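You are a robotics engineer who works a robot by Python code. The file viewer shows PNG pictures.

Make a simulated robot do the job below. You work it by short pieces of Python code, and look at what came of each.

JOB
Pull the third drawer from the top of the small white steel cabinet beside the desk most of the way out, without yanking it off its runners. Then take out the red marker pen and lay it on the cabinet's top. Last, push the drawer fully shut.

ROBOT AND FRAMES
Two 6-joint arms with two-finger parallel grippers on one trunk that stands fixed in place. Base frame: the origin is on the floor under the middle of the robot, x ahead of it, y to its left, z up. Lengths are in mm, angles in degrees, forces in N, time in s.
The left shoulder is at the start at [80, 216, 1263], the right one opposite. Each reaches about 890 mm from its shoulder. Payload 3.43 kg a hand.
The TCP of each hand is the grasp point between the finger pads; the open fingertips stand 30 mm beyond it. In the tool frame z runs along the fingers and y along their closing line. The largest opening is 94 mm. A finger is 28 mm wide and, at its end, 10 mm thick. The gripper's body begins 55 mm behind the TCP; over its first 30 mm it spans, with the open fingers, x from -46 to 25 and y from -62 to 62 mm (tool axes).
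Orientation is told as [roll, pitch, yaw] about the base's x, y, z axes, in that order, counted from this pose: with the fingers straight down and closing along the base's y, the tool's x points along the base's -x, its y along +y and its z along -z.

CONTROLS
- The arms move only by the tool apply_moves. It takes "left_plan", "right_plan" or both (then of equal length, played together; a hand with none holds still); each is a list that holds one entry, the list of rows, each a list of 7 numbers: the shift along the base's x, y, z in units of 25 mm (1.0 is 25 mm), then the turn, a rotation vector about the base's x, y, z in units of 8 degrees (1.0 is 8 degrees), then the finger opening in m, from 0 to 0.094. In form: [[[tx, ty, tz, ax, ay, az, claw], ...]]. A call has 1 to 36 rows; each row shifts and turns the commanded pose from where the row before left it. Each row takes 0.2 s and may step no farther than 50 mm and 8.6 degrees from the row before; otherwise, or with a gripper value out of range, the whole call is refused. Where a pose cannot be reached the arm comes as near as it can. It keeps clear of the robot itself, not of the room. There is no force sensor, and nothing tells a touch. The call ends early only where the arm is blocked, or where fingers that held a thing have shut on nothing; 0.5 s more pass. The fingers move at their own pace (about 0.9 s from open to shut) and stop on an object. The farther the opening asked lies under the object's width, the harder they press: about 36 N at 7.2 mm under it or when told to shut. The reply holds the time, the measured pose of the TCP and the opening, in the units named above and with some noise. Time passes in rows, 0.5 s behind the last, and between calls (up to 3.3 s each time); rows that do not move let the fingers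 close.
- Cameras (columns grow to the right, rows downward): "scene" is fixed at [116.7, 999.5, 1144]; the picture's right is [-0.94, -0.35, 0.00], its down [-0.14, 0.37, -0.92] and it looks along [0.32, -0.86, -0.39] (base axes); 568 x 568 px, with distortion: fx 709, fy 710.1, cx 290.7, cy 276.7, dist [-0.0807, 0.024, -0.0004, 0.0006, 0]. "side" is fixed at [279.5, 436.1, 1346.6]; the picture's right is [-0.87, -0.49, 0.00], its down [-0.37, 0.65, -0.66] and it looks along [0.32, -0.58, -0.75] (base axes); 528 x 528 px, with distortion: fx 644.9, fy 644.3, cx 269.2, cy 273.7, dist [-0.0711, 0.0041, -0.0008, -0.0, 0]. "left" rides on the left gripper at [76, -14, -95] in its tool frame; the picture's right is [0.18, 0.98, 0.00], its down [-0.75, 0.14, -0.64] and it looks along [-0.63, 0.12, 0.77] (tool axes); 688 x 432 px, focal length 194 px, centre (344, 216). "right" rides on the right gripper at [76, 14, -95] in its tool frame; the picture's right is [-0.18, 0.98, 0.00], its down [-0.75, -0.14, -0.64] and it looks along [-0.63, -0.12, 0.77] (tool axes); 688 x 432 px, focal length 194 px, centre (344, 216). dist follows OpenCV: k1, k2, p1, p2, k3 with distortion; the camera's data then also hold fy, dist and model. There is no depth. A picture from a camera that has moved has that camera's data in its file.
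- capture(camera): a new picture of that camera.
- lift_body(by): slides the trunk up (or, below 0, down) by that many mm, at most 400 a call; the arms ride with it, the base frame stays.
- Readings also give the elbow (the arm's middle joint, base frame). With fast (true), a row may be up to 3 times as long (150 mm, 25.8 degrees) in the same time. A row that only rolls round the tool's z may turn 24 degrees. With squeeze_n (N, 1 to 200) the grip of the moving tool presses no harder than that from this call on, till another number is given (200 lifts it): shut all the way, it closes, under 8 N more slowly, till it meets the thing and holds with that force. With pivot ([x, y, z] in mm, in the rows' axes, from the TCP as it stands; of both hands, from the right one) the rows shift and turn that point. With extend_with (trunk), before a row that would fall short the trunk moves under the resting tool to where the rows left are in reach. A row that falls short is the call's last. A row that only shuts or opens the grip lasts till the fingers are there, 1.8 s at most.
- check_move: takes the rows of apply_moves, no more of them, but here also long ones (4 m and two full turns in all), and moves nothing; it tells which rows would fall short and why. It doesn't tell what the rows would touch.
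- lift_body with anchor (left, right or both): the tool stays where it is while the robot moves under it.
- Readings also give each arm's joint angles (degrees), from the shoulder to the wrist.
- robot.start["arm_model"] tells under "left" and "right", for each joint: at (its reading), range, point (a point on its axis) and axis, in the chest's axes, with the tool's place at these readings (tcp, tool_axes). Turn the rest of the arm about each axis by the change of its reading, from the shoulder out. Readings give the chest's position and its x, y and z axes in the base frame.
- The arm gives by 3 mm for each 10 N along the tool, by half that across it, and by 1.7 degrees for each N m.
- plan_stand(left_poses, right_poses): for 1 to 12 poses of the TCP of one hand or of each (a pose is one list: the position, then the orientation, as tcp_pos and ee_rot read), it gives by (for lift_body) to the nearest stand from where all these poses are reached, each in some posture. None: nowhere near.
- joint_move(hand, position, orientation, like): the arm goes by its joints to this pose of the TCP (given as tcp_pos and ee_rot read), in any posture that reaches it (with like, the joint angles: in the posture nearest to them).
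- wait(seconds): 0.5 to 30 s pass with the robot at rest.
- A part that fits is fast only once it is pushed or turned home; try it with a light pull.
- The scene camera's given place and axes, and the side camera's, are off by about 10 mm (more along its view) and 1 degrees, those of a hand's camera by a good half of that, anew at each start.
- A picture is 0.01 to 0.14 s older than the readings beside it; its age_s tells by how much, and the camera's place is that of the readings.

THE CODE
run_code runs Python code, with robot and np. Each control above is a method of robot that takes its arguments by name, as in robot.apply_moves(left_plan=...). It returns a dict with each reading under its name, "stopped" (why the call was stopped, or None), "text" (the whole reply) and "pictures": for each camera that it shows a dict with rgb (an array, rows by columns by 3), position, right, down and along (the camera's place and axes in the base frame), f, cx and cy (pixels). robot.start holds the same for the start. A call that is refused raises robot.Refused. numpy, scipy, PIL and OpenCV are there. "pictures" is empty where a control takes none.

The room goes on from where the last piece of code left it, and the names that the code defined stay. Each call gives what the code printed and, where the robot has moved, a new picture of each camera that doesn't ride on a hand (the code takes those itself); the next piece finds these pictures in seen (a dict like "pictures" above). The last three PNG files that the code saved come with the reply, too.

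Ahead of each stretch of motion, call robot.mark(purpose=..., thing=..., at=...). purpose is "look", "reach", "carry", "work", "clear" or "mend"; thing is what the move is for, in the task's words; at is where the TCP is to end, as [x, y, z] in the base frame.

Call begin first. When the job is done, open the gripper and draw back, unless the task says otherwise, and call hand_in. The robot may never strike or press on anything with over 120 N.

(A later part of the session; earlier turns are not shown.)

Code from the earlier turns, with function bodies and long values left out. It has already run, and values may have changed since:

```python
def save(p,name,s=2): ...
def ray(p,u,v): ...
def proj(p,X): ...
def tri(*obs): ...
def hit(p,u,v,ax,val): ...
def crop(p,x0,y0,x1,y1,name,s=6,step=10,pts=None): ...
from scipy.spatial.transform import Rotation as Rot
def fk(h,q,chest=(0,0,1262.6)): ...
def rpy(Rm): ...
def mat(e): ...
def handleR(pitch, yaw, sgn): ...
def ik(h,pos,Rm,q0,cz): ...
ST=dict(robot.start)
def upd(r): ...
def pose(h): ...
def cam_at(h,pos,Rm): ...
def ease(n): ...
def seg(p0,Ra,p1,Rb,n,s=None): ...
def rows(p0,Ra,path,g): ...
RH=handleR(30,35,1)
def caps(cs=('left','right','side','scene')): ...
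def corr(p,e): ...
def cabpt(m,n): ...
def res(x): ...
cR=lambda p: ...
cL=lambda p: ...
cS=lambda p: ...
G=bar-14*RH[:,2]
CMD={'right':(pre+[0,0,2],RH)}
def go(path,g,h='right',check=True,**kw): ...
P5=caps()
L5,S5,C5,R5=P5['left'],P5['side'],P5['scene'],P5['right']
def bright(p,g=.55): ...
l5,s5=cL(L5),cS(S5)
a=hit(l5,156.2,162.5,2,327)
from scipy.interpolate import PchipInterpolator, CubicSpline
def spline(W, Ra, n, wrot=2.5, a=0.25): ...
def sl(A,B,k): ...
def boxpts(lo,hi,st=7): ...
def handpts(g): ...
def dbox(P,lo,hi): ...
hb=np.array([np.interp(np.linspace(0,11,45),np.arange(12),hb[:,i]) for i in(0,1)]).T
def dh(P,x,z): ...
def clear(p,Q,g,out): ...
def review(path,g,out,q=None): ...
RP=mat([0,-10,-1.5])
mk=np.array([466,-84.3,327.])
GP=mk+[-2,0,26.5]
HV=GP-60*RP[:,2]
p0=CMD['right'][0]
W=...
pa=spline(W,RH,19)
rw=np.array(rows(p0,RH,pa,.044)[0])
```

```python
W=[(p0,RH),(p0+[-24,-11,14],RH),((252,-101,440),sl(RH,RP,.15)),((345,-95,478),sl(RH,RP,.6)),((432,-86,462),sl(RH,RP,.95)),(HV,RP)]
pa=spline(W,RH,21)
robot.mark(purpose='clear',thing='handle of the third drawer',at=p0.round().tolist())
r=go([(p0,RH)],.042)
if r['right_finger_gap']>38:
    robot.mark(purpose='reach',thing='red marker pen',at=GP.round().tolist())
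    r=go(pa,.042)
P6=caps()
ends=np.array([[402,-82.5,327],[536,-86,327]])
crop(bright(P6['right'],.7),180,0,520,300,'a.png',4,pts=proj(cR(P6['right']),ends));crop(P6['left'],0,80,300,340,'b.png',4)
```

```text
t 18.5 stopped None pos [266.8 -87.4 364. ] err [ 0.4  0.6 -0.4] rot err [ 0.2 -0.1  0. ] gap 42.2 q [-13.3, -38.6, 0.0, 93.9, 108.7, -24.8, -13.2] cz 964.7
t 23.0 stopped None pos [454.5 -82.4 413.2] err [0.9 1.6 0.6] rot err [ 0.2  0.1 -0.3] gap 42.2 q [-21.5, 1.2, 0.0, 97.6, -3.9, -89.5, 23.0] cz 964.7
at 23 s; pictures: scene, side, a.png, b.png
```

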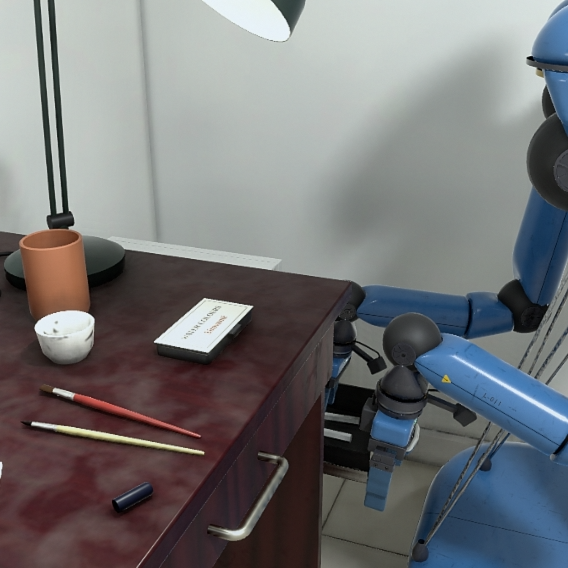

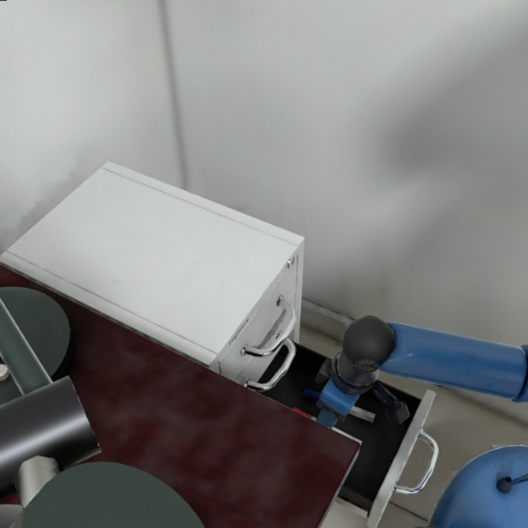

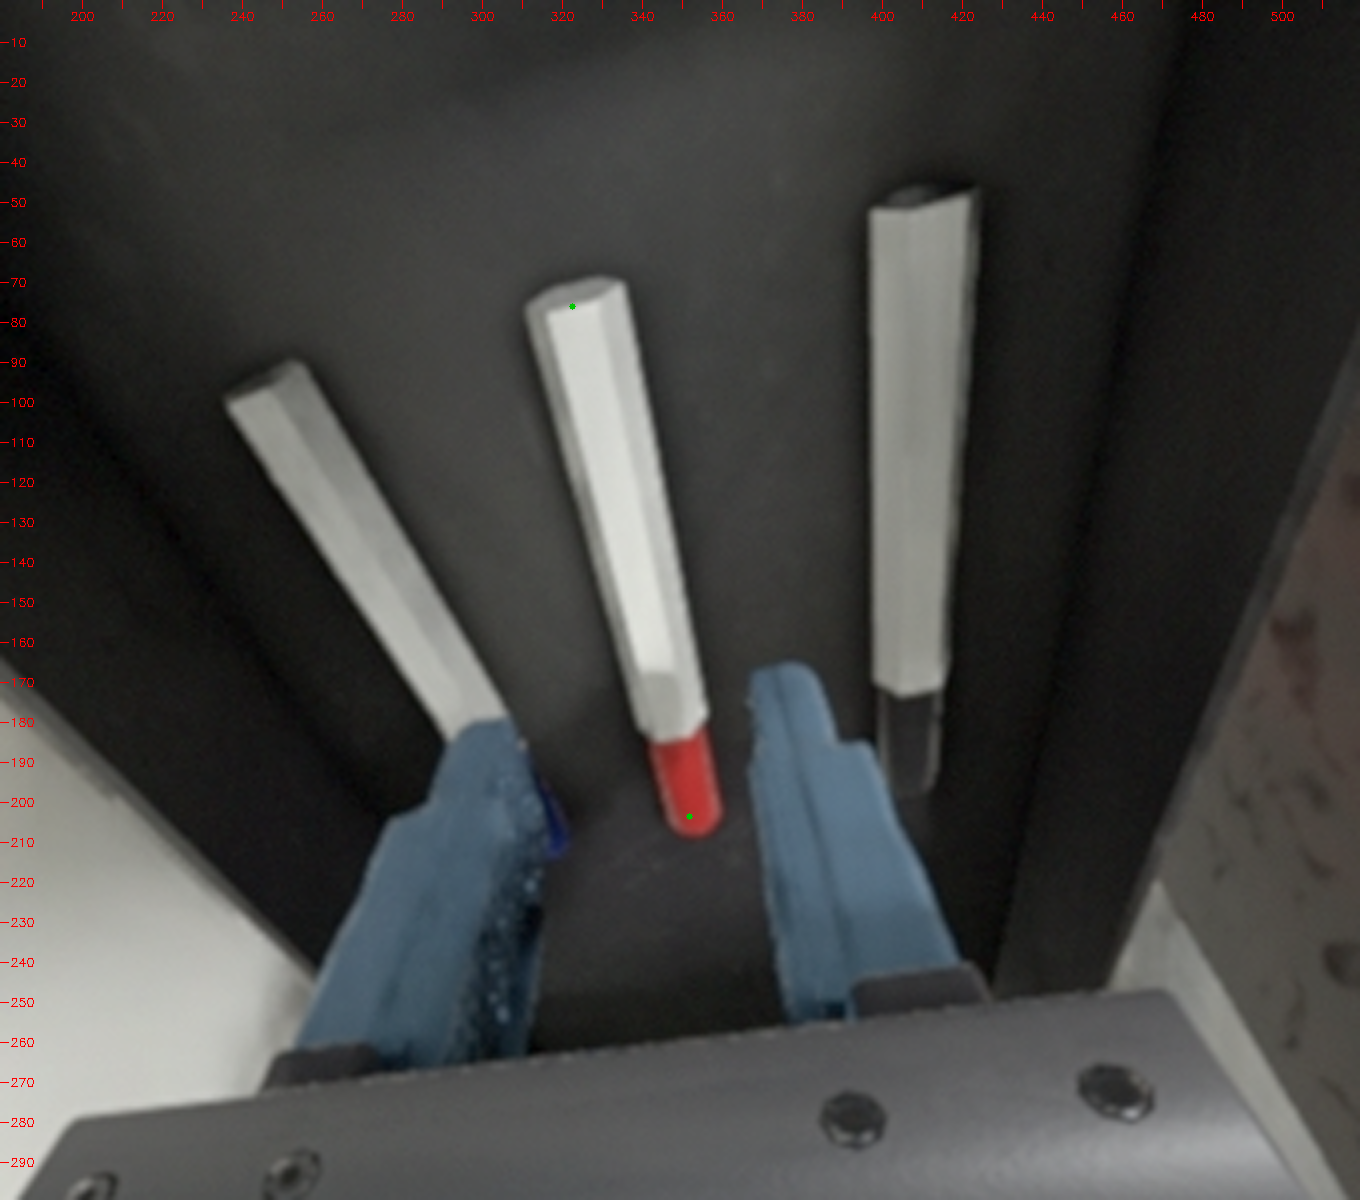

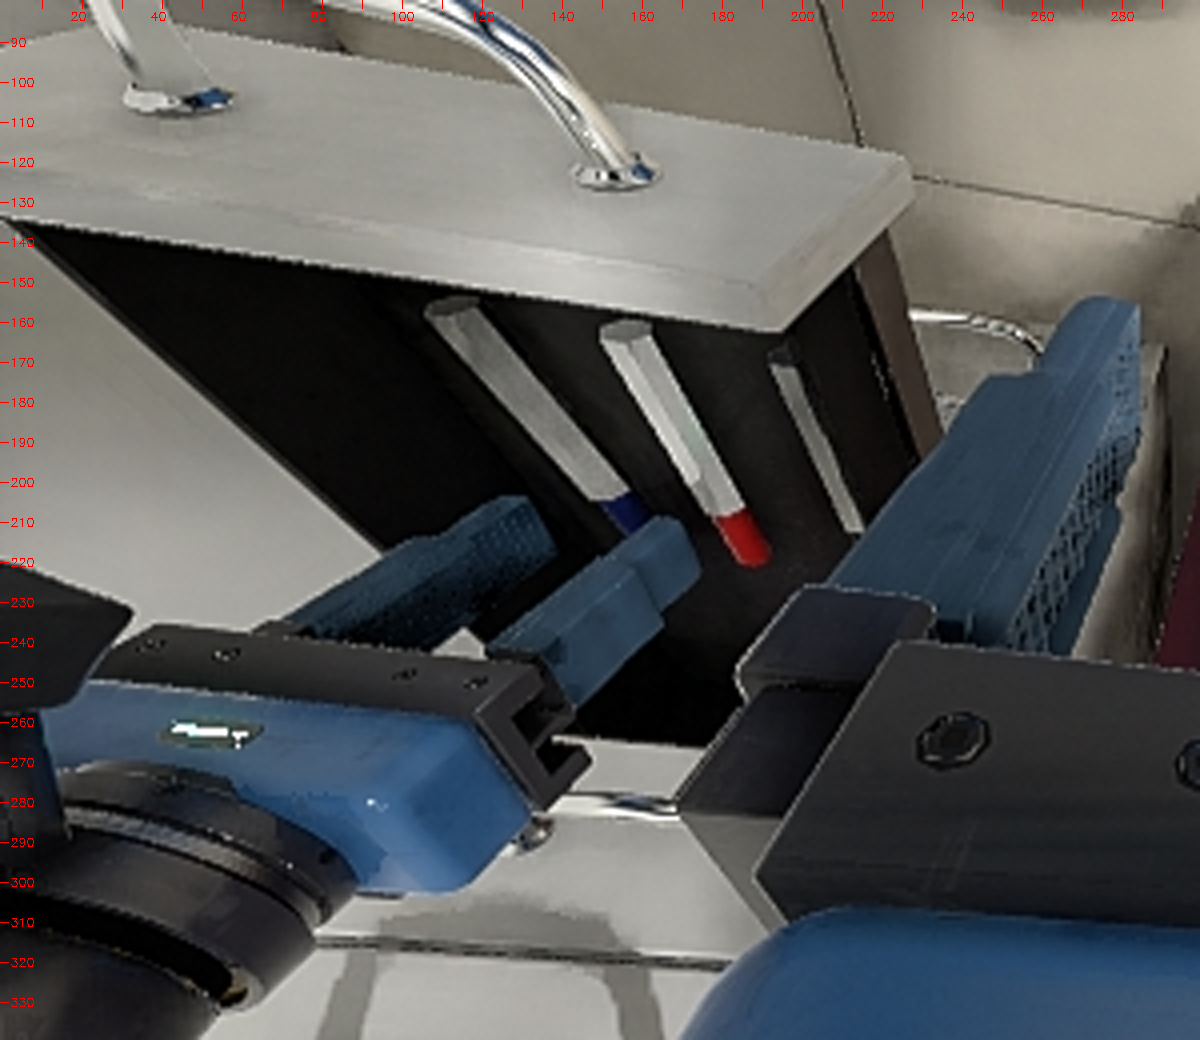

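```python
r6,l6=cR(P6['right']),cL(P6['left'])
print(tri((r6,323.5,73.3),(l6,156.2,162.5)),tri((r6,352.8,204.5),(l6,188,218.8)),tri((r6,347.3,180.5),(l6,181.7,206.5)))
print(tri((r6,245.5,94.5),(l6,112.8,156.3)))
print('w',hit(r6,311,77.5,2,327),hit(r6,336,70.5,2,327))
print('floor',[hit(r6,u,v,2,319) for u,v in[(200,112),(260,187),(470,30),(435,200)]],[hit(l6,u,v,2,319) for u,v in [(100,164),(160,233)]])
t,Q=P6['right']['tcp']
print(proj(l6,np.array([t+Q@[a,b,30] for a,b in[(14,-21),(-14,-21),(14,31),(-14,31)]])).round(1))
review([(GP,RP)],.042,272)
```

```text
(array([400. , -81.1, 329.6]), [0.2, 0.2]) (array([533.9, -85. , 330.1]), [0.6, 0.6]) (array([498.7, -84.1, 328.3]), [0.3, 0.3])
(array([ 400. , -141.4,  329.7]), [0.6, 0.6])
w [400.8 -91.  327. ] [400.8 -72.3 327. ]
floor [array([ 404.9, -191.2,  319. ]), array([ 490.7, -186.2,  319. ]), array([400.8,  20.4, 319. ]), array([564.1,  18.9, 319. ])] [array([ 428.8, -184.7,  319. ]), array([ 614. , -181.1,  319. ])]
[[133.  204.1]
 [140.6 218.3]
 [170.6 209.5]
 [176.  223.1]]
[464. -84. 354.] [-21.   3.   0.  84.  -4. -78.  23.] 0.0 {'fing': ('wR', 53), 'body': ('wR', 36), 'cam': ('front', 17)}
at 23 s; pictures: none, as the robot has not moved
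```

```python
GP=np.array([464.5,-84.3,352.7])
robot.mark(purpose='reach',thing='red marker pen',at=GP.round().tolist())
r=go(seg(*CMD['right'],GP,RP,7),.042)
P7a=caps(('left','right'))
if r['stopped'] is None and abs(r['right_tcp_pos'][2]-GP[2])<4:
    r=go([(GP,RP)],0.0,squeeze_n=18)
P7=caps(('left','right'))
crop(bright(P7['right'],.7),180,0,520,300,'a.png',4);crop(bright(P7['left'],.7),40,120,240,290,'b.png',6)
```

```text
t 24.6 stopped None pos [464.4 -82.8 355.5] err [-0.1  1.5  2.8] rot err [ 0.1  0.1 -0.3] gap 42.2 q [-20.8, 3.3, 0.0, 84.6, -3.9, -78.7, 23.0] cz 965.5
t 26.6 stopped None pos [465.  -82.8 355.1] err [0.5 1.5 2.4] rot err [ 0.1 -0.   0.1] gap 15.7 q [-20.9, 3.5, 0.0, 84.5, -3.8, -78.7, 22.6] cz 965.3
at 27 s; pictures: scene, side, a.png, b.png
```

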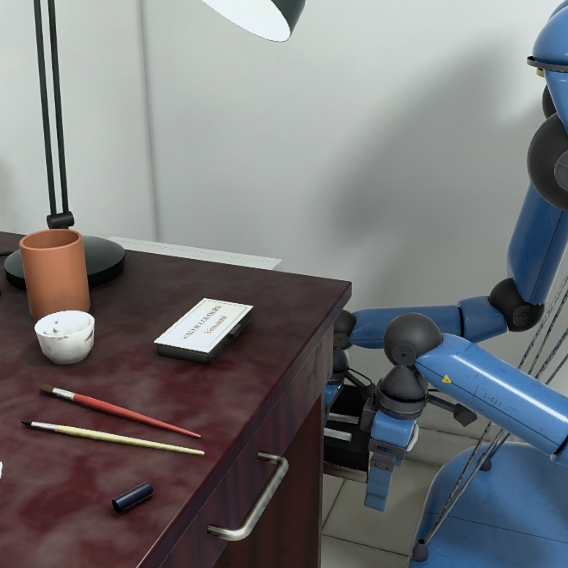

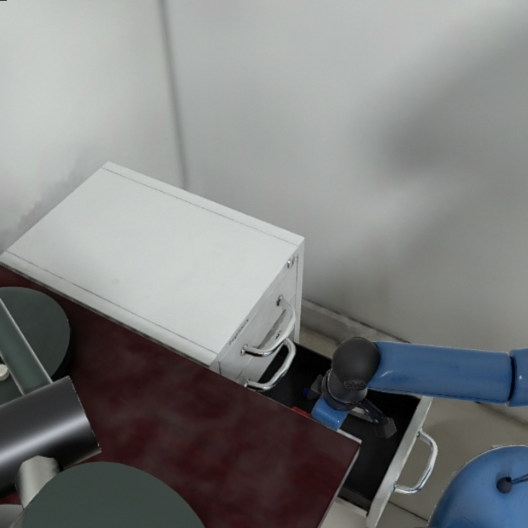

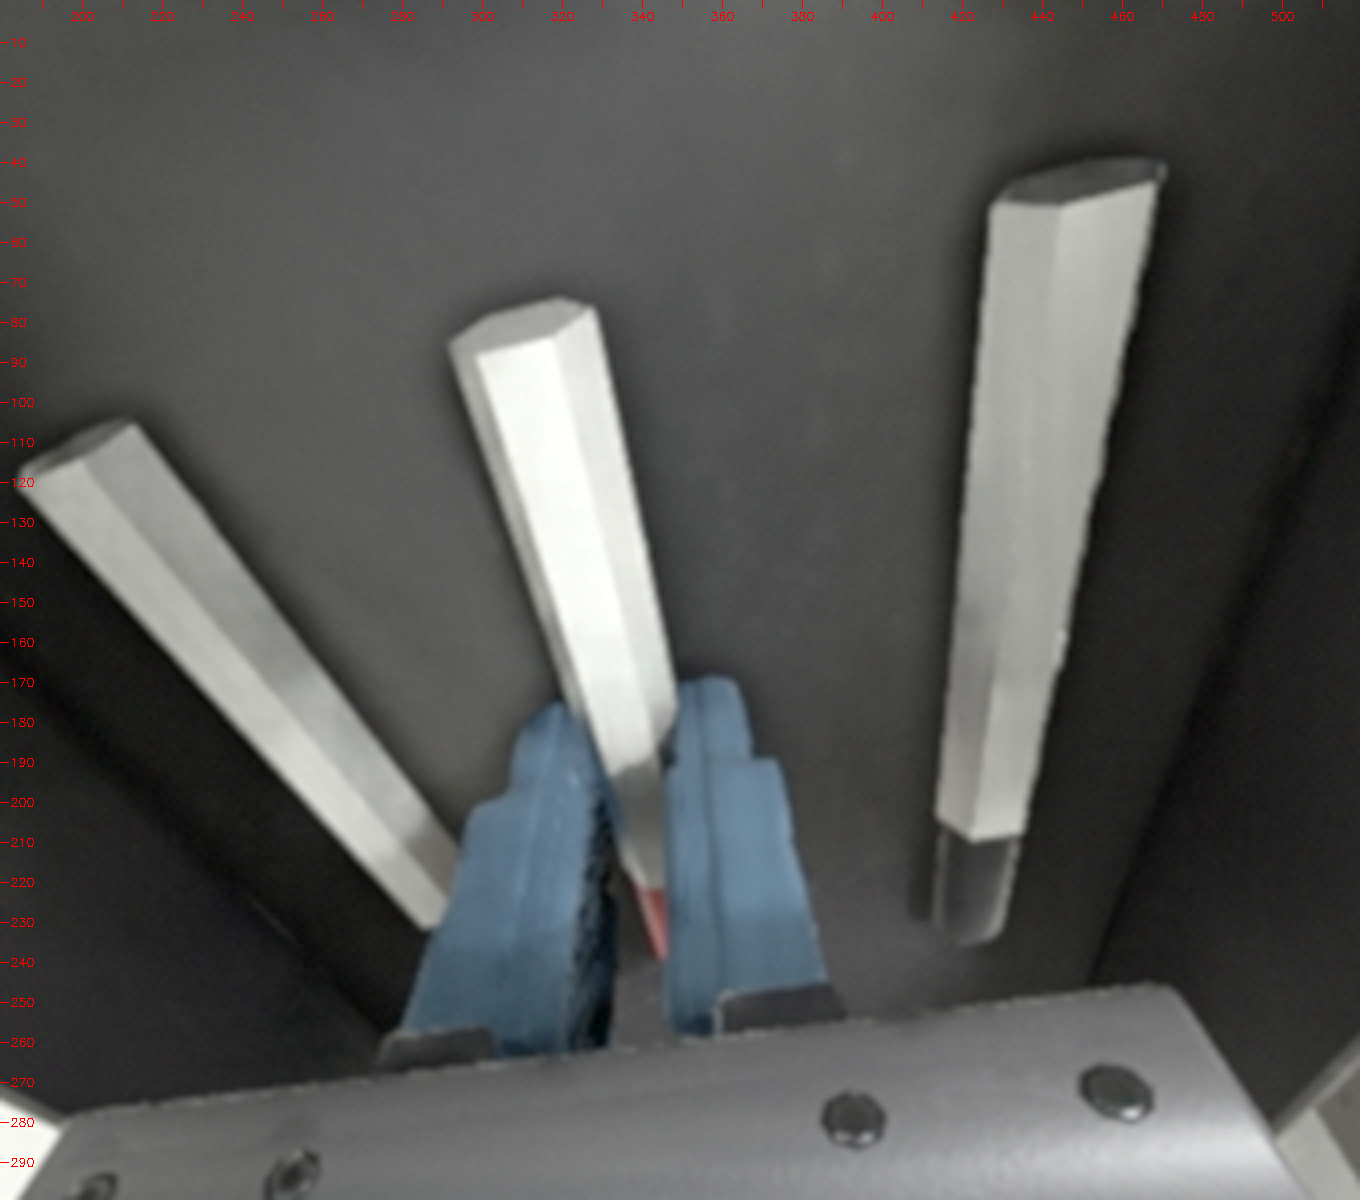

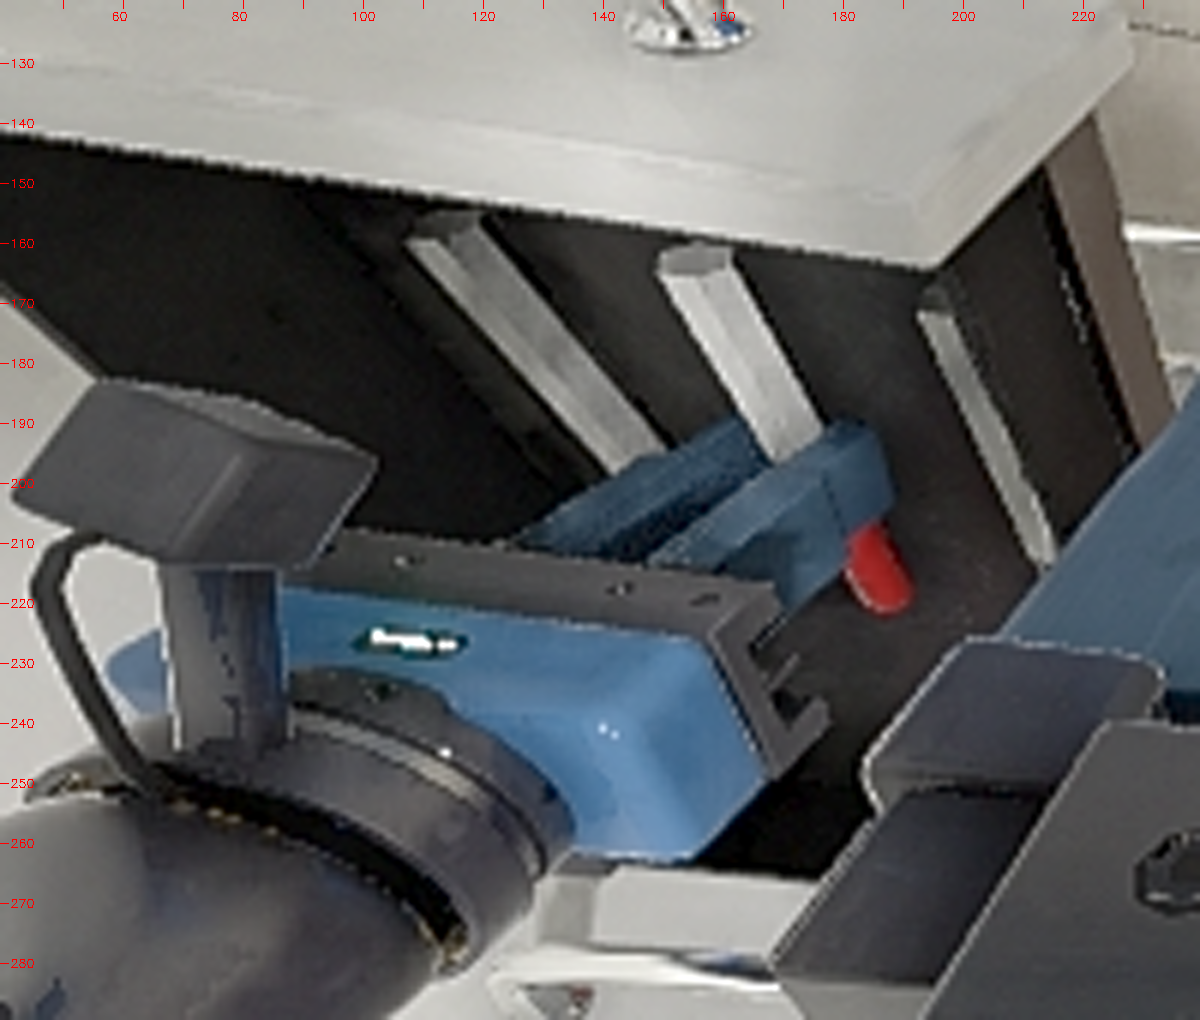

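```python
t7,Q7=P7['right']['tcp']
MK=(boxpts((400,-91,323),(535,-74,339),6)-t7)@Q7
_hp=handpts
HOLD=True
def handpts(g):
    d=_hp(g)
    if HOLD: d['pen']=MK
    return d
T=lambda a:mat([0,-a,-1.5])
W=[(GP,RP),((450,-84.5,425),T(10)),((436,-85,560),T(20)),((465,-85,665),T(31)),((560,-85,706),T(28)),((668,-85,695),T(15)),((705,-85,669),T(10))]
pc=spline(W,RP,24);review(pc,.016,272)
print(robot.check_move(right_plan=rows(GP,RP,pc,0))['text'])
```

```text
[464. -84. 357.] [-21.   3.   0.  85.  -4. -79.  23.] 0.0 {'fing': ('wR', 66), 'body': ('wR', 37), 'cam': ('front', 18), 'pen': ('h4', 57)}
[461. -84. 368.] [-21.   2.   0.  88.  -4. -81.  23.] 0.0 {'fing': ('wR', 66), 'body': ('wR', 45), 'cam': ('front', 24), 'pen': ('front', 59)}
[457. -84. 386.] [-21.   2.   0.  92.  -4. -84.  23.] 0.0 {'fing': ('wR', 66), 'body': ('h2', 49), 'cam': ('front', 40), 'pen': ('front', 55)}
[453. -84. 409.] [-21.   1.   0.  97.  -4. -89.  23.] 0.0 {'fing': ('wR', 69), 'body': ('h2', 55), 'cam': ('front', 62), 'pen': ('front', 51)}
[448. -85. 436.] [-22.   0.   0. 102.  -4. -94.  23.] 0.0 {'fing': ('wR', 76), 'body': ('h1', 66), 'cam': ('front', 89), 'pen': ('h2', 39)}
[444. -85. 465.] [-22.  -0.   0. 108.  -5. -98.  23.] 0.0 {'fing': ('h2', 79), 'body': ('h1', 67), 'cam': ('front', 116), 'pen': ('h2', 28)}
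[440. -85. 495.] [ -23.   -1.    0.  114.   -6. -101.   23.] 0.0 {'fing': ('h2', 82), 'body': ('h1', 70), 'cam': ('front', 141), 'pen': ('h2', 32)}
[438. -85. 524.] [ -24.   -1.    0.  119.   -7. -103.   23.] 0.0 {'fing': ('h2', 92), 'body': ('h1', 84), 'cam': ('front', 164), 'pen': ('h1', 47)}
[436. -85. 553.] [ -25.   -1.    0.  124.   -9. -106.   22.] 0.0 {'fing': ('h1', 85), 'body': ('h1', 104), 'cam': ('desk', 179), 'pen': ('h1', 34)}
[438. -85. 583.] [ -25.    0.    0.  128.  -10. -108.   22.] 0.0 {'fing': ('h1', 80), 'body': ('h1', 126), 'cam': ('desk', 179), 'pen': ('h1', 32)}
[444. -85. 614.] [ -26.    2.    0.  132.  -12. -110.   21.] 0.0 {'fing': ('h1', 82), 'body': ('cab', 144), 'cam': ('desk', 178), 'pen': ('h1', 52)}
[453. -85. 643.] [ -26.    5.    0.  134.  -14. -111.   19.] 0.0 {'fing': ('h1', 92), 'body': ('desk', 153), 'cam': ('desk', 178), 'pen': ('cab', 63)}
[465. -85. 665.] [ -26.    8.    0.  134.  -15. -114.   18.] 0.0 {'fing': ('cab', 102), 'body': ('desk', 153), 'cam': ('desk', 178), 'pen': ('cab', 63)}
[484. -85. 682.] [ -24.   12.    0.  132.  -14. -115.   16.] 2.3 {'fing': ('cab', 90), 'body': ('desk', 153), 'cam': ('desk', 177), 'pen': ('cab', 64)}
[514. -85. 696.] [ -22.   17.    0.  128.  -13. -115.   15.] 6.3 {'fing': ('cab', 76), 'body': ('desk', 153), 'cam': ('desk', 177), 'pen': ('cab', 66)}
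[546. -85. 705.] [ -20.   22.    0.  122.  -11. -115.   14.] 6.5 {'fing': ('cab', 66), 'body': ('cab', 150), 'cam': ('desk', 177), 'pen': ('cab', 63)}
[575. -85. 706.] [ -18.   27.    0.  115.  -10. -115.   14.] 3.6 {'fing': ('cab', 55), 'body': ('cab', 138), 'cam': ('cab', 162), 'pen': ('cab', 55)}
[604. -85. 704.] [ -17.   32.    0.  107.   -8. -115.   13.] 2.1 {'fing': ('cab', 51), 'body': ('cab', 128), 'cam': ('cab', 147), 'pen': ('cab', 46)}
[633. -85. 701.] [ -15.   37.    0.   97.   -6. -115.   13.] 0.0 {'fing': ('cab', 48), 'body': ('cab', 124), 'cam': ('cab', 137), 'pen': ('cab', 40)}
[659. -85. 697.] [ -14.   42.    0.   88.   -5. -114.   13.] 0.0 {'fing': ('cab', 44), 'body': ('cab', 123), 'cam': ('cab', 131), 'pen': ('cab', 38)}
[679. -85. 690.] [ -14.   46.    0.   79.   -4. -112.   13.] 0.0 {'fing': ('cab', 38), 'body': ('cab', 118), 'cam': ('cab', 124), 'pen': ('cab', 34)}
[693. -85. 680.] [ -13.   48.    0.   72.   -3. -109.   13.] 0.0 {'fing': ('cab', 27), 'body': ('cab', 109), 'cam': ('cab', 114), 'pen': ('cab', 26)}
[702. -85. 672.] [ -13.   50.    0.   68.   -3. -107.   13.] 0.0 {'fing': ('cab', 20), 'body': ('cab', 101), 'cam': ('cab', 108), 'pen': ('cab', 19)}
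[705. -85. 669.] [ -13.   50.    0.   66.   -2. -107.   13.] 0.0 {'fing': ('cab', 17), 'body': ('cab', 99), 'cam': ('cab', 106), 'pen': ('cab', 17)}
right hand would fall short: row 15 (row 15: joint 5 at its end (1 is at the shoulder); short by 33.0 mm and 1.0 degrees; another posture of the arm reaches the last pose; with extend_with the robot looks for a place from which the rows are in reach)
at 27 s; pictures: scene, side
```

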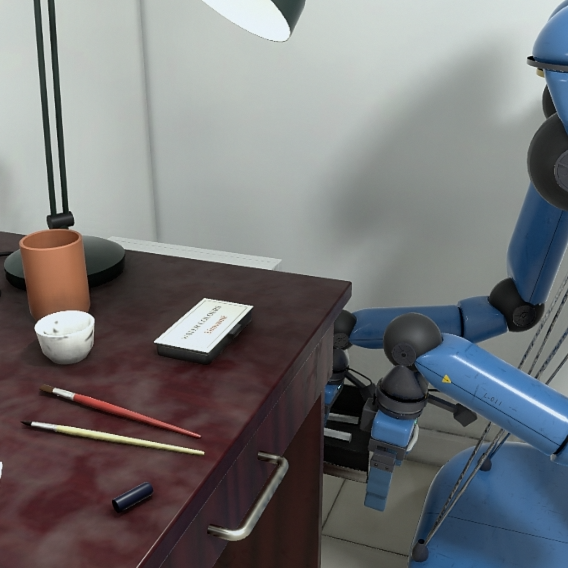

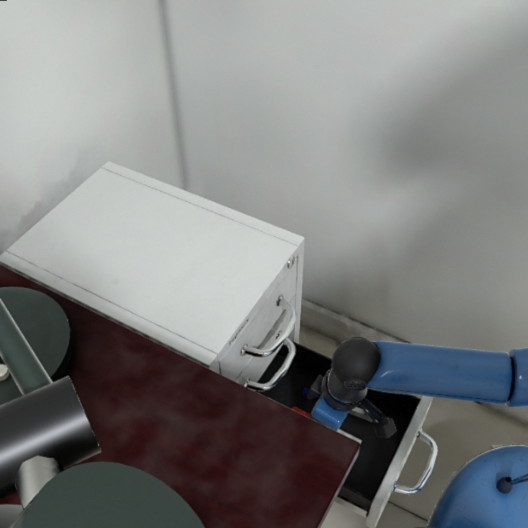

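```python
W=[(GP,RP),((450,-84.5,425),T(10)),((436,-85,560),T(22)),((470,-85,658),T(35)),((560,-85,696),T(32)),((668,-85,691),T(18)),((706,-85,669),T(10))]
pc=spline(W,RP,24);review(pc[10:],.016,272)
robot.mark(purpose='carry',thing="red marker pen to the cabinet's top",at=[708,-85,653])
r=go(pc,0.0)
P8=caps()
crop(P8['right'],100,0,600,320,'a.png',3,20);crop(P8['side'],60,120,330,380,'b.png',4)
```

```text
[445. -85. 608.] [ -27.   -0.    0.  132.  -14. -106.   21.] 0.0 {'fing': ('h1', 79), 'body': ('cab', 144), 'cam': ('desk', 178), 'pen': ('h1', 49)}
[456. -85. 636.] [ -27.    2.    0.  134.  -16. -106.   20.] 0.0 {'fing': ('h1', 86), 'body': ('cab', 152), 'cam': ('desk', 178), 'pen': ('cab', 60)}
[469. -85. 657.] [ -26.    5.    0.  134.  -16. -107.   18.] 0.0 {'fing': ('h1', 95), 'body': ('desk', 153), 'cam': ('desk', 178), 'pen': ('cab', 58)}
[490. -85. 673.] [ -24.   10.    0.  132.  -15. -110.   17.] 0.0 {'fing': ('cab', 81), 'body': ('desk', 153), 'cam': ('desk', 177), 'pen': ('cab', 59)}
[519. -85. 687.] [ -22.   15.    0.  128.  -14. -111.   15.] 0.0 {'fing': ('cab', 66), 'body': ('cab', 150), 'cam': ('desk', 177), 'pen': ('cab', 59)}
[550. -85. 695.] [ -20.   20.    0.  122.  -12. -111.   14.] 0.0 {'fing': ('cab', 55), 'body': ('cab', 140), 'cam': ('cab', 168), 'pen': ('cab', 53)}
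[578. -85. 696.] [ -19.   25.    0.  116.  -11. -111.   14.] 0.0 {'fing': ('cab', 44), 'body': ('cab', 126), 'cam': ('cab', 150), 'pen': ('cab', 43)}
[607. -85. 695.] [ -17.   30.    0.  108.   -9. -111.   13.] 0.0 {'fing': ('cab', 42), 'body': ('cab', 116), 'cam': ('cab', 135), 'pen': ('cab', 35)}
[636. -85. 694.] [ -16.   35.    0.   99.   -7. -111.   13.] 0.0 {'fing': ('cab', 41), 'body': ('cab', 114), 'cam': ('cab', 126), 'pen': ('cab', 29)}
[661. -85. 692.] [ -14.   40.    0.   89.   -6. -111.   13.] 0.0 {'fing': ('cab', 39), 'body': ('cab', 115), 'cam': ('cab', 120), 'pen': ('cab', 30)}
[680. -85. 687.] [ -14.   44.    0.   81.   -4. -110.   13.] 0.0 {'fing': ('cab', 34), 'body': ('cab', 113), 'cam': ('cab', 116), 'pen': ('cab', 29)}
[695. -85. 678.] [ -13.   48.    0.   73.   -3. -108.   13.] 0.0 {'fing': ('cab', 26), 'body': ('cab', 106), 'cam': ('cab', 111), 'pen': ('cab', 23)}
[703. -85. 671.] [ -13.   50.    0.   67.   -3. -107.   13.] 0.0 {'fing': ('cab', 19), 'body': ('cab', 101), 'cam': ('cab', 107), 'pen': ('cab', 18)}
[706. -85. 669.] [ -13.   51.    0.   65.   -2. -106.   13.] 0.0 {'fing': ('cab', 17), 'body': ('cab', 99), 'cam': ('cab', 106), 'pen': ('cab', 17)}
t 31.9 stopped None pos [706.1 -83.2 668.6] err [ 0.1  1.8 -0.4] rot err [-0.2 -0.3 -0.1] gap 15.7 q [-12.7, 50.5, 0.0, 65.8, -2.8, -106.4, 13.3] cz 965.4
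at 32 s; pictures: scene, side, a.png, b.png
```

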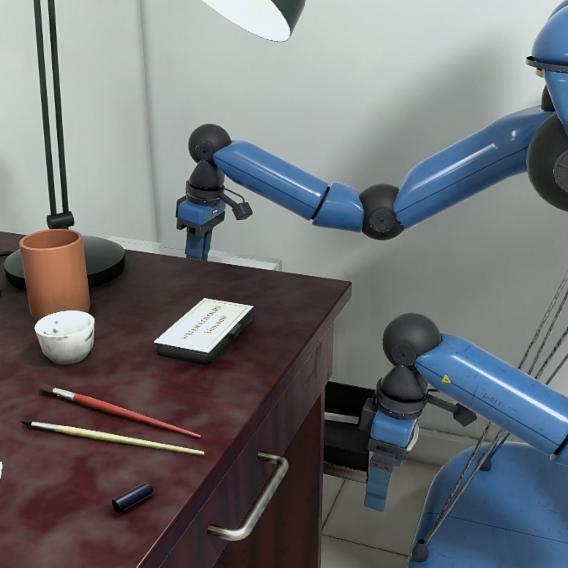

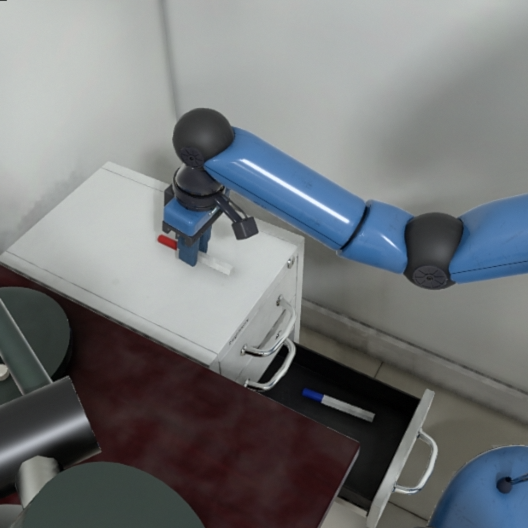

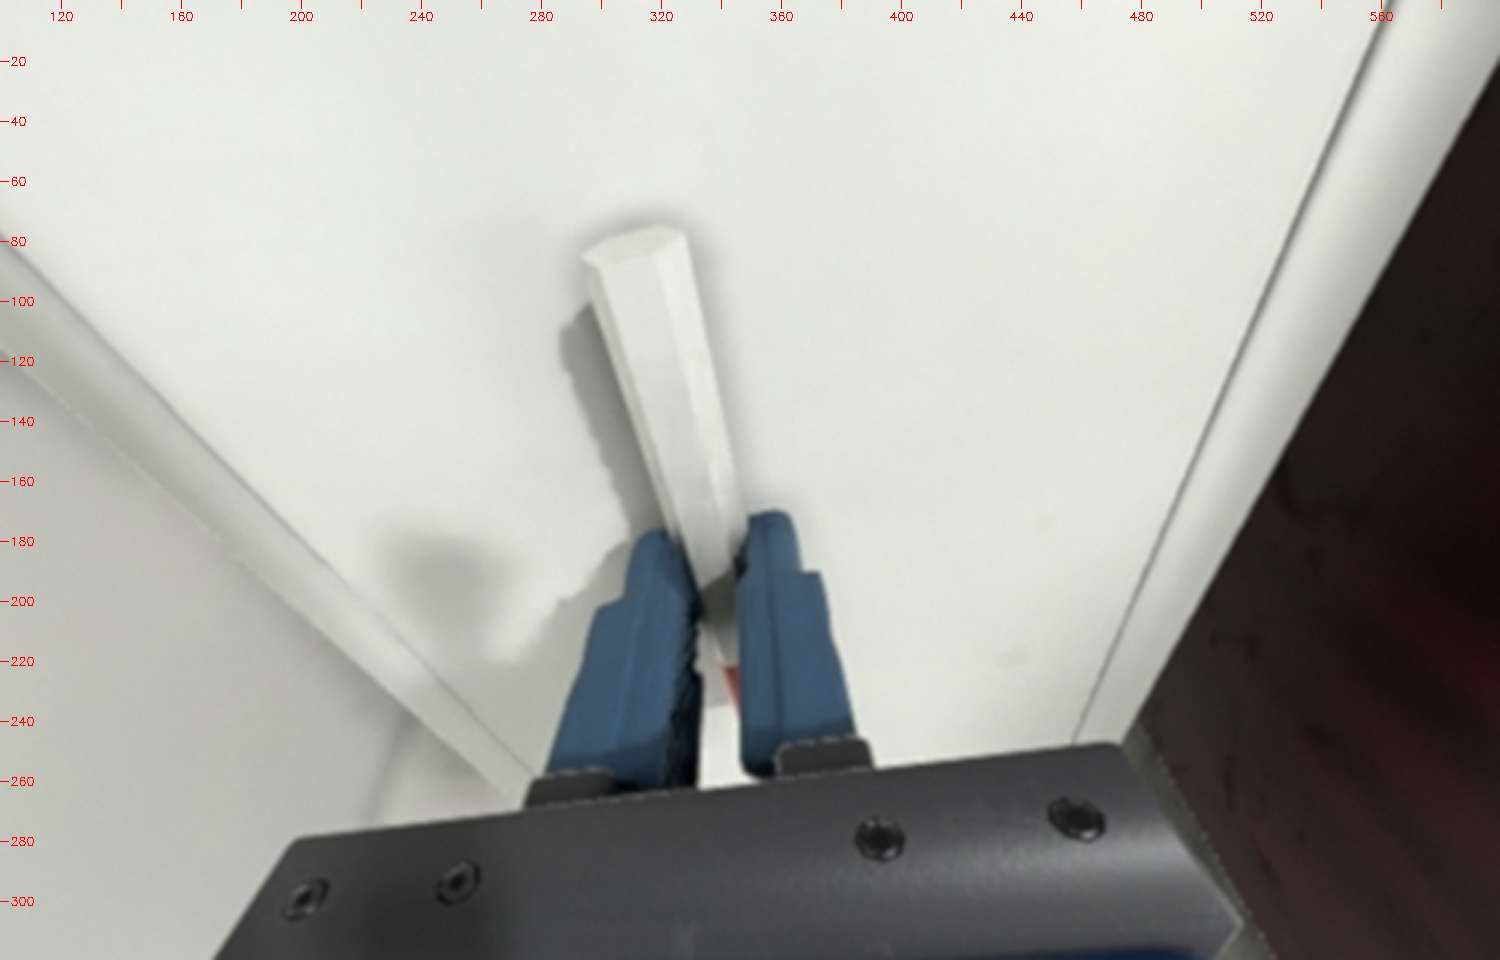

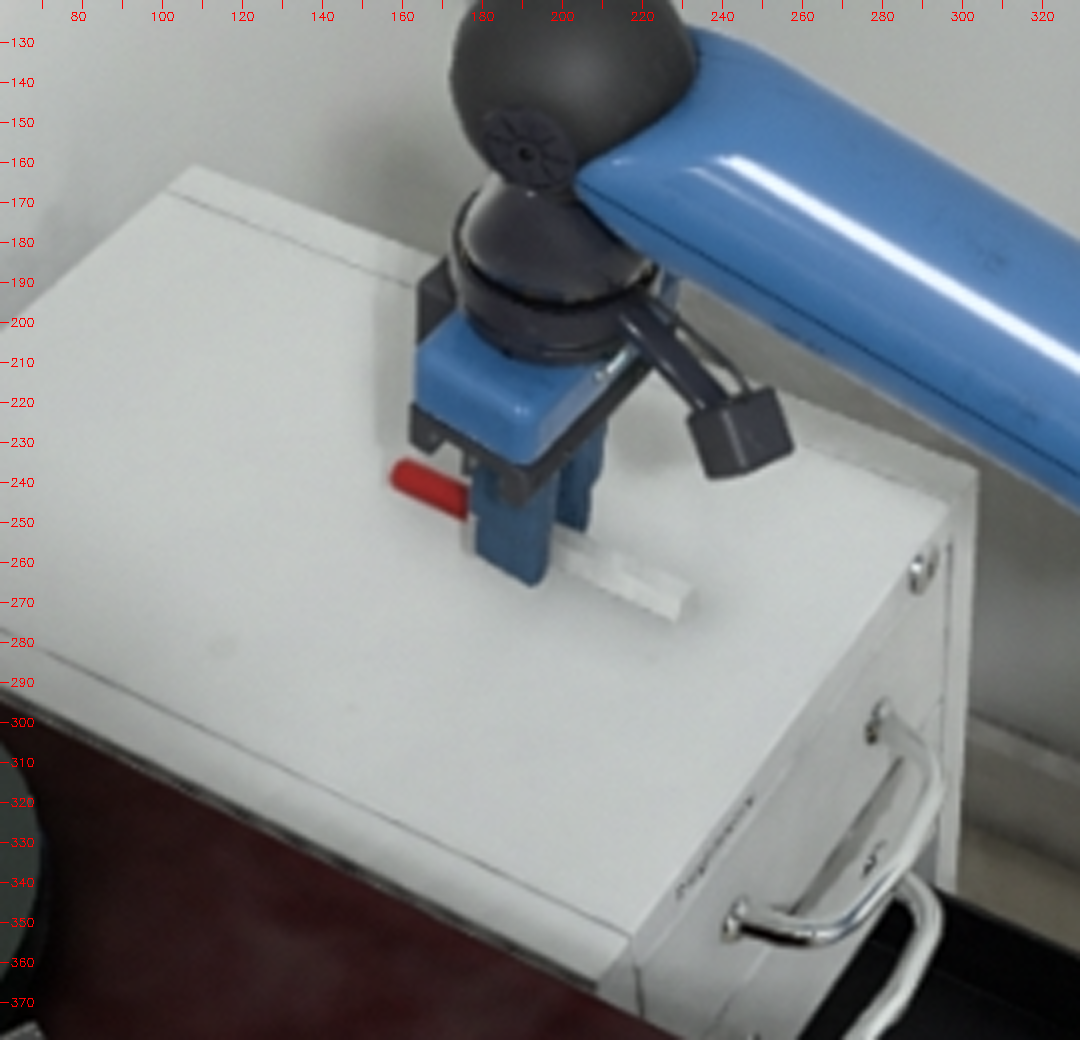

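```python
r8=cR(P8['right'])
for z in [617,620,623]:
    a=[hit(r8,u,v,2,z) for u,v in [(100,77.5),(200,178.5),(562.5,0),(500,146),(100,116),(200,206),(599.5,19),(520,164)]]
    print(z,[x[1] for x in a])
```

```text
617 [np.float64(-201.0), np.float64(-200.8), np.float64(40.6), np.float64(40.7), np.float64(-224.2), np.float64(-225.9), np.float64(63.1), np.float64(63.7)]
620 [np.float64(-197.9), np.float64(-197.8), np.float64(38.3), np.float64(38.3), np.float64(-220.6), np.float64(-222.3), np.float64(60.3), np.float64(60.9)]
623 [np.float64(-194.8), np.float64(-194.7), np.float64(36.0), np.float64(36.0), np.float64(-217.0), np.float64(-218.6), np.float64(57.5), np.float64(58.1)]
at 32 s; pictures: none, as the robot has not moved
```

```python
PL=np.array([707,-85,652.7])
robot.mark(purpose='carry',thing="red marker pen to the cabinet's top",at=PL.round().tolist())
r=go(seg(*CMD['right'],PL,RP,5),0.0)
P9a=caps(('right',))
robot.mark(purpose='clear',thing='red marker pen',at=PL.round().tolist())
r=go([(PL,RP)],.042)
P9=caps()
crop(P9a['right'],200,40,460,280,'c.png',3,20);crop(P9['right'],200,40,460,280,'a.png',3,20);crop(P9['side'],60,120,330,380,'b.png',4)
HOLD=False
out=272;G2=G+[-out+.5,-.8,1.3]
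W=[(PL,RP),((697,-85,684),T(13)),((640,-85,696),T(24)),((555,-86,683),T(31)),((450,-90,610),sl(T(30),RH,.15)),((335,-97,510),sl(T(30),RH,.55)),((256,-102,440),sl(T(30),RH,.9)),(G2+[-25,-12,14],RH),(G2,RH)]
pb=spline(W,RP,30);review(pb,.042,272)
rw=np.array(rows(PL,RP,pb,.044)[0]);print(np.linalg.norm(rw[:,:3],axis=1).max()*25,np.linalg.norm(rw[:,3:6],axis=1).max()*8)
```

```text
t 33.1 stopped None pos [707.5 -83.9 652.4] err [ 0.5  1.1 -0.3] rot err [-0.2 -0.3 -0.1] gap 15.7 q [-12.7, 49.6, 0.0, 64.5, -2.8, -104.2, 13.5] cz 965.4
t 33.9 stopped None pos [707.8 -84.2 652. ] err [ 0.8  0.8 -0.7] rot err [ 0.2 -0.  -0.2] gap 41.8 q [-12.5, 49.7, 0.0, 64.3, -2.3, -104.1, 13.5] cz 965.4
[707. -85. 656.] [ -13.   50.    0.   65.   -2. -105.   13.] 0.0 {'fing': ('cab', 4), 'body': ('cab', 86), 'cam': ('cab', 93)}
[705. -85. 667.] [ -13.   50.    0.   67.   -3. -106.   13.] 0.0 {'fing': ('cab', 15), 'body': ('cab', 96), 'cam': ('cab', 103)}
[700. -85. 681.] [ -13.   49.    0.   71.   -3. -108.   13.] 0.0 {'fing': ('cab', 28), 'body': ('cab', 109), 'cam': ('cab', 114)}
[689. -85. 688.] [ -13.   46.    0.   77.   -4. -109.   13.] 0.0 {'fing': ('cab', 35), 'body': ('cab', 115), 'cam': ('cab', 117)}
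[668. -85. 694.] [ -14.   41.    0.   88.   -6. -110.   13.] 0.0 {'fing': ('cab', 41), 'body': ('cab', 117), 'cam': ('cab', 119)}
[641. -85. 696.] [ -16.   35.    0.   98.   -7. -110.   13.] 0.0 {'fing': ('cab', 43), 'body': ('cab', 116), 'cam': ('cab', 125)}
[613. -85. 694.] [ -17.   30.    0.  106.   -9. -110.   13.] 0.0 {'fing': ('cab', 41), 'body': ('cab', 114), 'cam': ('cab', 132)}
[583. -86. 689.] [ -18.   25.    0.  114.  -10. -110.   14.] 0.0 {'fing': ('cab', 37), 'body': ('cab', 118), 'cam': ('cab', 142)}
[555. -86. 683.] [ -20.   20.    0.  120.  -12. -110.   14.] 0.0 {'fing': ('cab', 42), 'body': ('cab', 127), 'cam': ('cab', 157)}
[530. -87. 673.] [ -21.   16.    0.  124.  -11. -111.   16.] 0.0 {'fing': ('cab', 48), 'body': ('cab', 131), 'cam': ('cab', 172)}
[506. -87. 657.] [ -21.   12.    0.  127.  -10. -110.   19.] 0.0 {'fing': ('cab', 59), 'body': ('cab', 129), 'cam': ('desk', 178)}
[483. -88. 638.] [ -21.    6.    0.  130.   -8. -107.   23.] 0.0 {'fing': ('h1', 71), 'body': ('cab', 130), 'cam': ('desk', 176)}
[461. -89. 619.] [ -21.    1.    0.  133.   -5. -103.   28.] 0.0 {'fing': ('h1', 71), 'body': ('cab', 136), 'cam': ('desk', 175)}
[440. -91. 602.] [-21.  -4.   0. 134.  -3. -99.  32.] 0.0 {'fing': ('h1', 80), 'body': ('cab', 146), 'cam': ('desk', 175)}
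[419. -92. 585.] [-20. -10.   0. 136.  -0. -94.  36.] 0.0 {'fing': ('h1', 93), 'body': ('h1', 149), 'cam': ('desk', 178)}
[400. -93. 568.] [-19. -16.   0. 137.   3. -87.  40.] 0.0 {'fing': ('h1', 109), 'body': ('h1', 154), 'cam': ('desk', 182)}
[381. -94. 551.] [-18. -22.   0. 137.   7. -80.  43.] 0.0 {'fing': ('front', 111), 'body': ('front', 153), 'cam': ('front', 180)}
[363. -95. 535.] [-16. -27.   0. 136.  11. -71.  45.] 0.0 {'fing': ('front', 88), 'body': ('front', 134), 'cam': ('front', 173)}
[344. -96. 518.] [-14. -32.   0. 134.  16. -62.  46.] 0.0 {'fing': ('front', 69), 'body': ('front', 118), 'cam': ('front', 164)}
[326. -98. 502.] [-12. -37.   0. 132.  22. -54.  45.] 0.0 {'fing': ('front', 53), 'body': ('front', 102), 'cam': ('front', 158)}
[305. -99. 488.] [-10. -41.   0. 129.  31. -46.  41.] 0.0 {'fing': ('front', 42), 'body': ('front', 87), 'cam': ('front', 158)}
[ 285. -100.  474.] [ -7. -45.   0. 126.  43. -40.  34.] 0.0 {'fing': ('front', 34), 'body': ('front', 85), 'cam': ('front', 162)}
[ 268. -102.  458.] [ -3. -47.   0. 121.  58. -37.  23.] 0.0 {'fing': ('front', 39), 'body': ('front', 91), 'cam': ('h3', 161)}
[ 256. -102.  440.] [  2. -47.   0. 115.  71. -38.  12.] 0.0 {'fing': ('h3', 32), 'body': ('front', 92), 'cam': ('h3', 154)}
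[ 249. -102.  415.] [  6. -46.   0. 108.  81. -40.   2.] 0.0 {'fing': ('h3', 14), 'body': ('h3', 85), 'cam': ('h3', 142)}
[ 244. -101.  391.] [  9. -44.   0. 101.  88. -43.  -5.] 0.0 {'fing': ('h3', 9), 'body': ('base', 67), 'cam': ('h3', 132)}
[ 244. -100.  376.] [  7. -43.   0.  97.  93. -41.  -8.] 0.0 {'fing': ('h3', 13), 'body': ('base', 52), 'cam': ('h3', 125)}
[254. -95. 369.] [ -6. -41.   0.  96. 102. -31. -11.] 0.0 {'fing': ('h3', 11), 'body': ('base', 45), 'cam': ('h3', 112)}
[264. -90. 366.] [-11. -39.   0.  94. 106. -26. -12.] 0.0 {'fing': ('front', 11), 'body': ('base', 41), 'cam': ('h3', 101)}
[268. -89. 365.] [-12. -39.   0.  94. 107. -25. -12.] 0.0 {'fing': ('front', 7), 'body': ('base', 40), 'cam': ('h3', 98)}
29.888258326616956 7.694625195313167
at 34 s; pictures: scene, side, c.png, a.png, b.png
```

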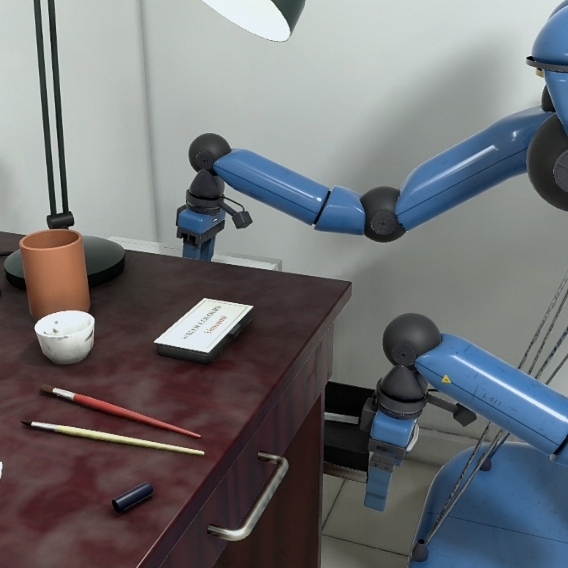

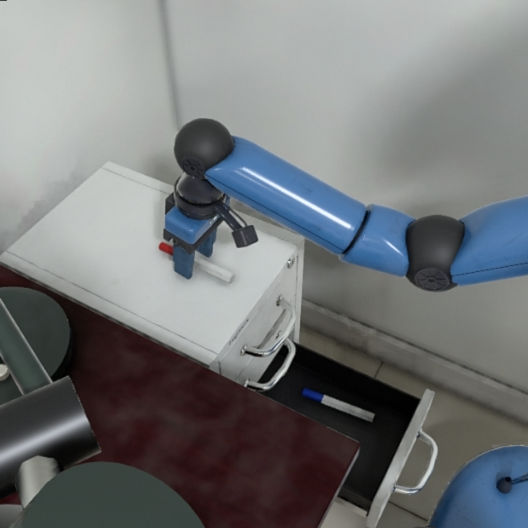

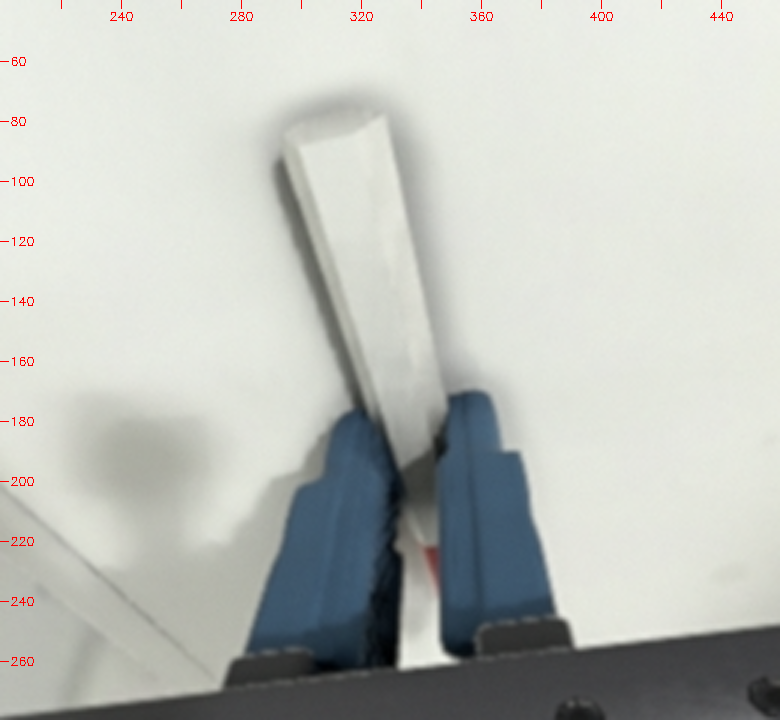

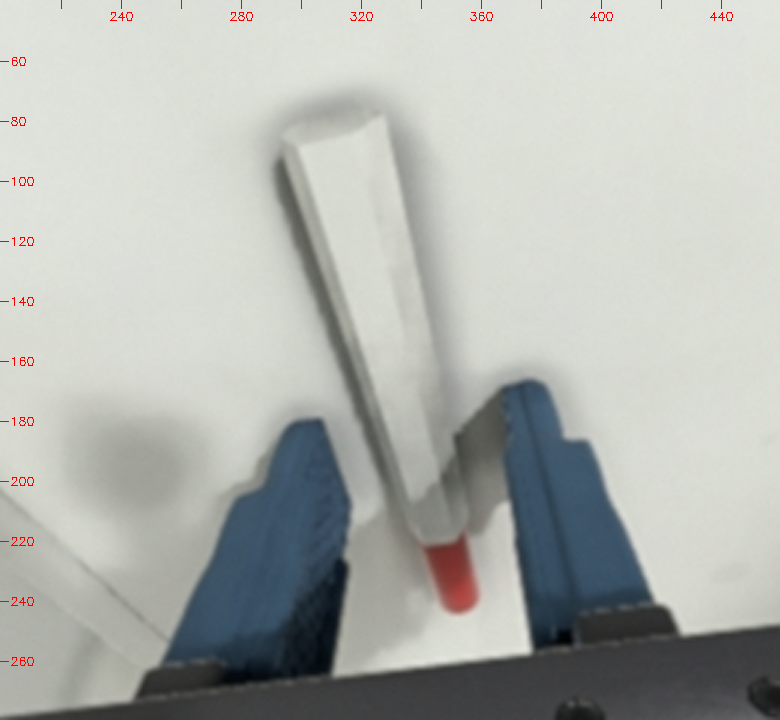

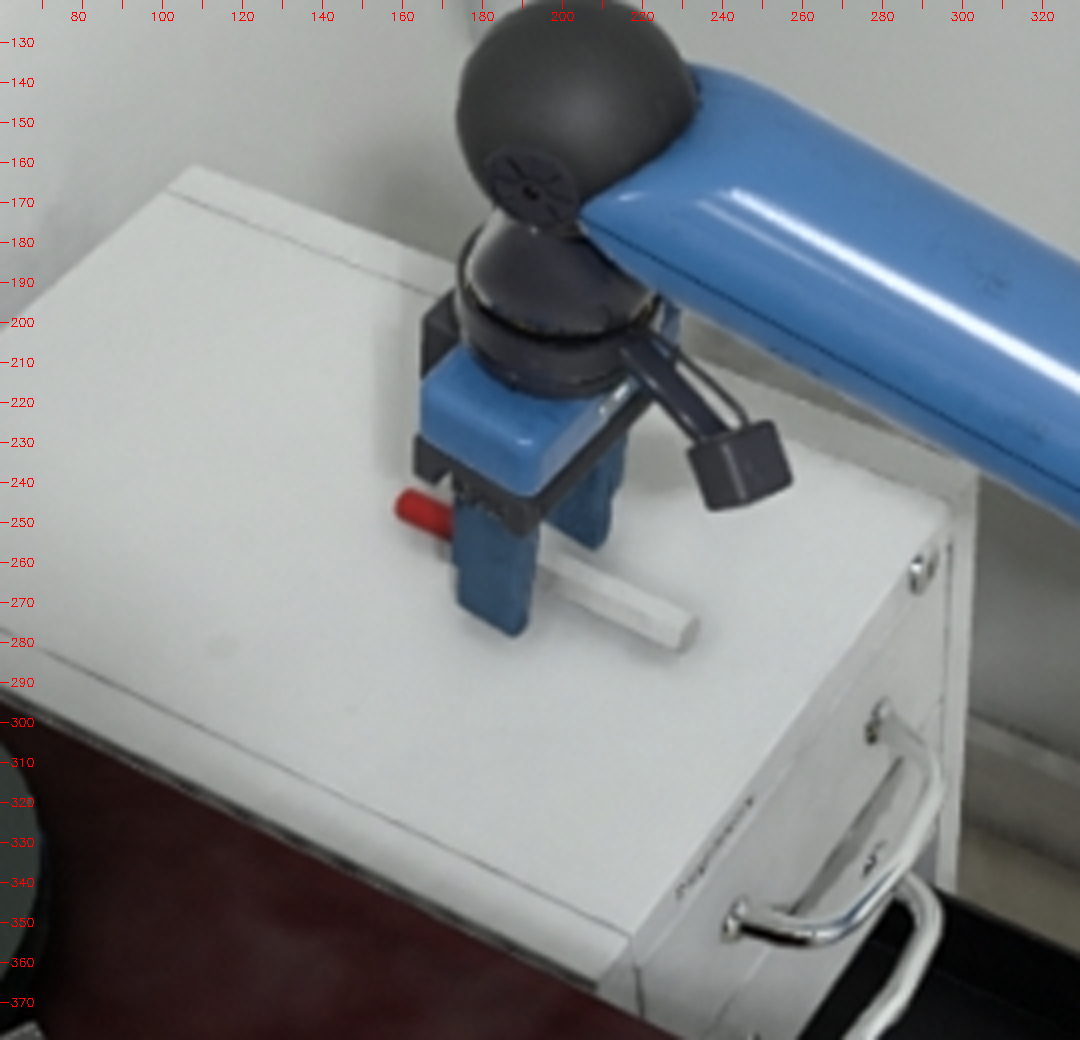

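```python
G2=np.array([266.8,-88.5,364.8])
W=[(PL,RP),((697,-85,684),T(13)),((640,-85,696),T(24)),((555,-86,683),T(31)),((450,-90,610),sl(T(30),RH,.15)),((335,-97,510),sl(T(30),RH,.55)),((252,-102,440),sl(T(30),RH,.9)),(G2+[-26,-11,14],RH),(G2,RH)]
pb=spline(W,RP,30)
robot.mark(purpose='reach',thing='handle of the third drawer',at=G2.round().tolist())
r=go(pb,.042)
P10=caps()
crop(P10['right'],200,60,520,300,'a.png',4);save(P10['left'],'l.png')
```

```text
t 40.4 stopped None pos [268.6 -88.8 364.6] err [ 1.8 -0.3 -0.2] rot err [-0.2 -0.  -0. ] gap 41.8 q [-14.0, -38.8, 0.0, 94.5, 108.1, -23.9, -12.3] cz 965.4
at 40 s; pictures: scene, side, a.png, l.png
```

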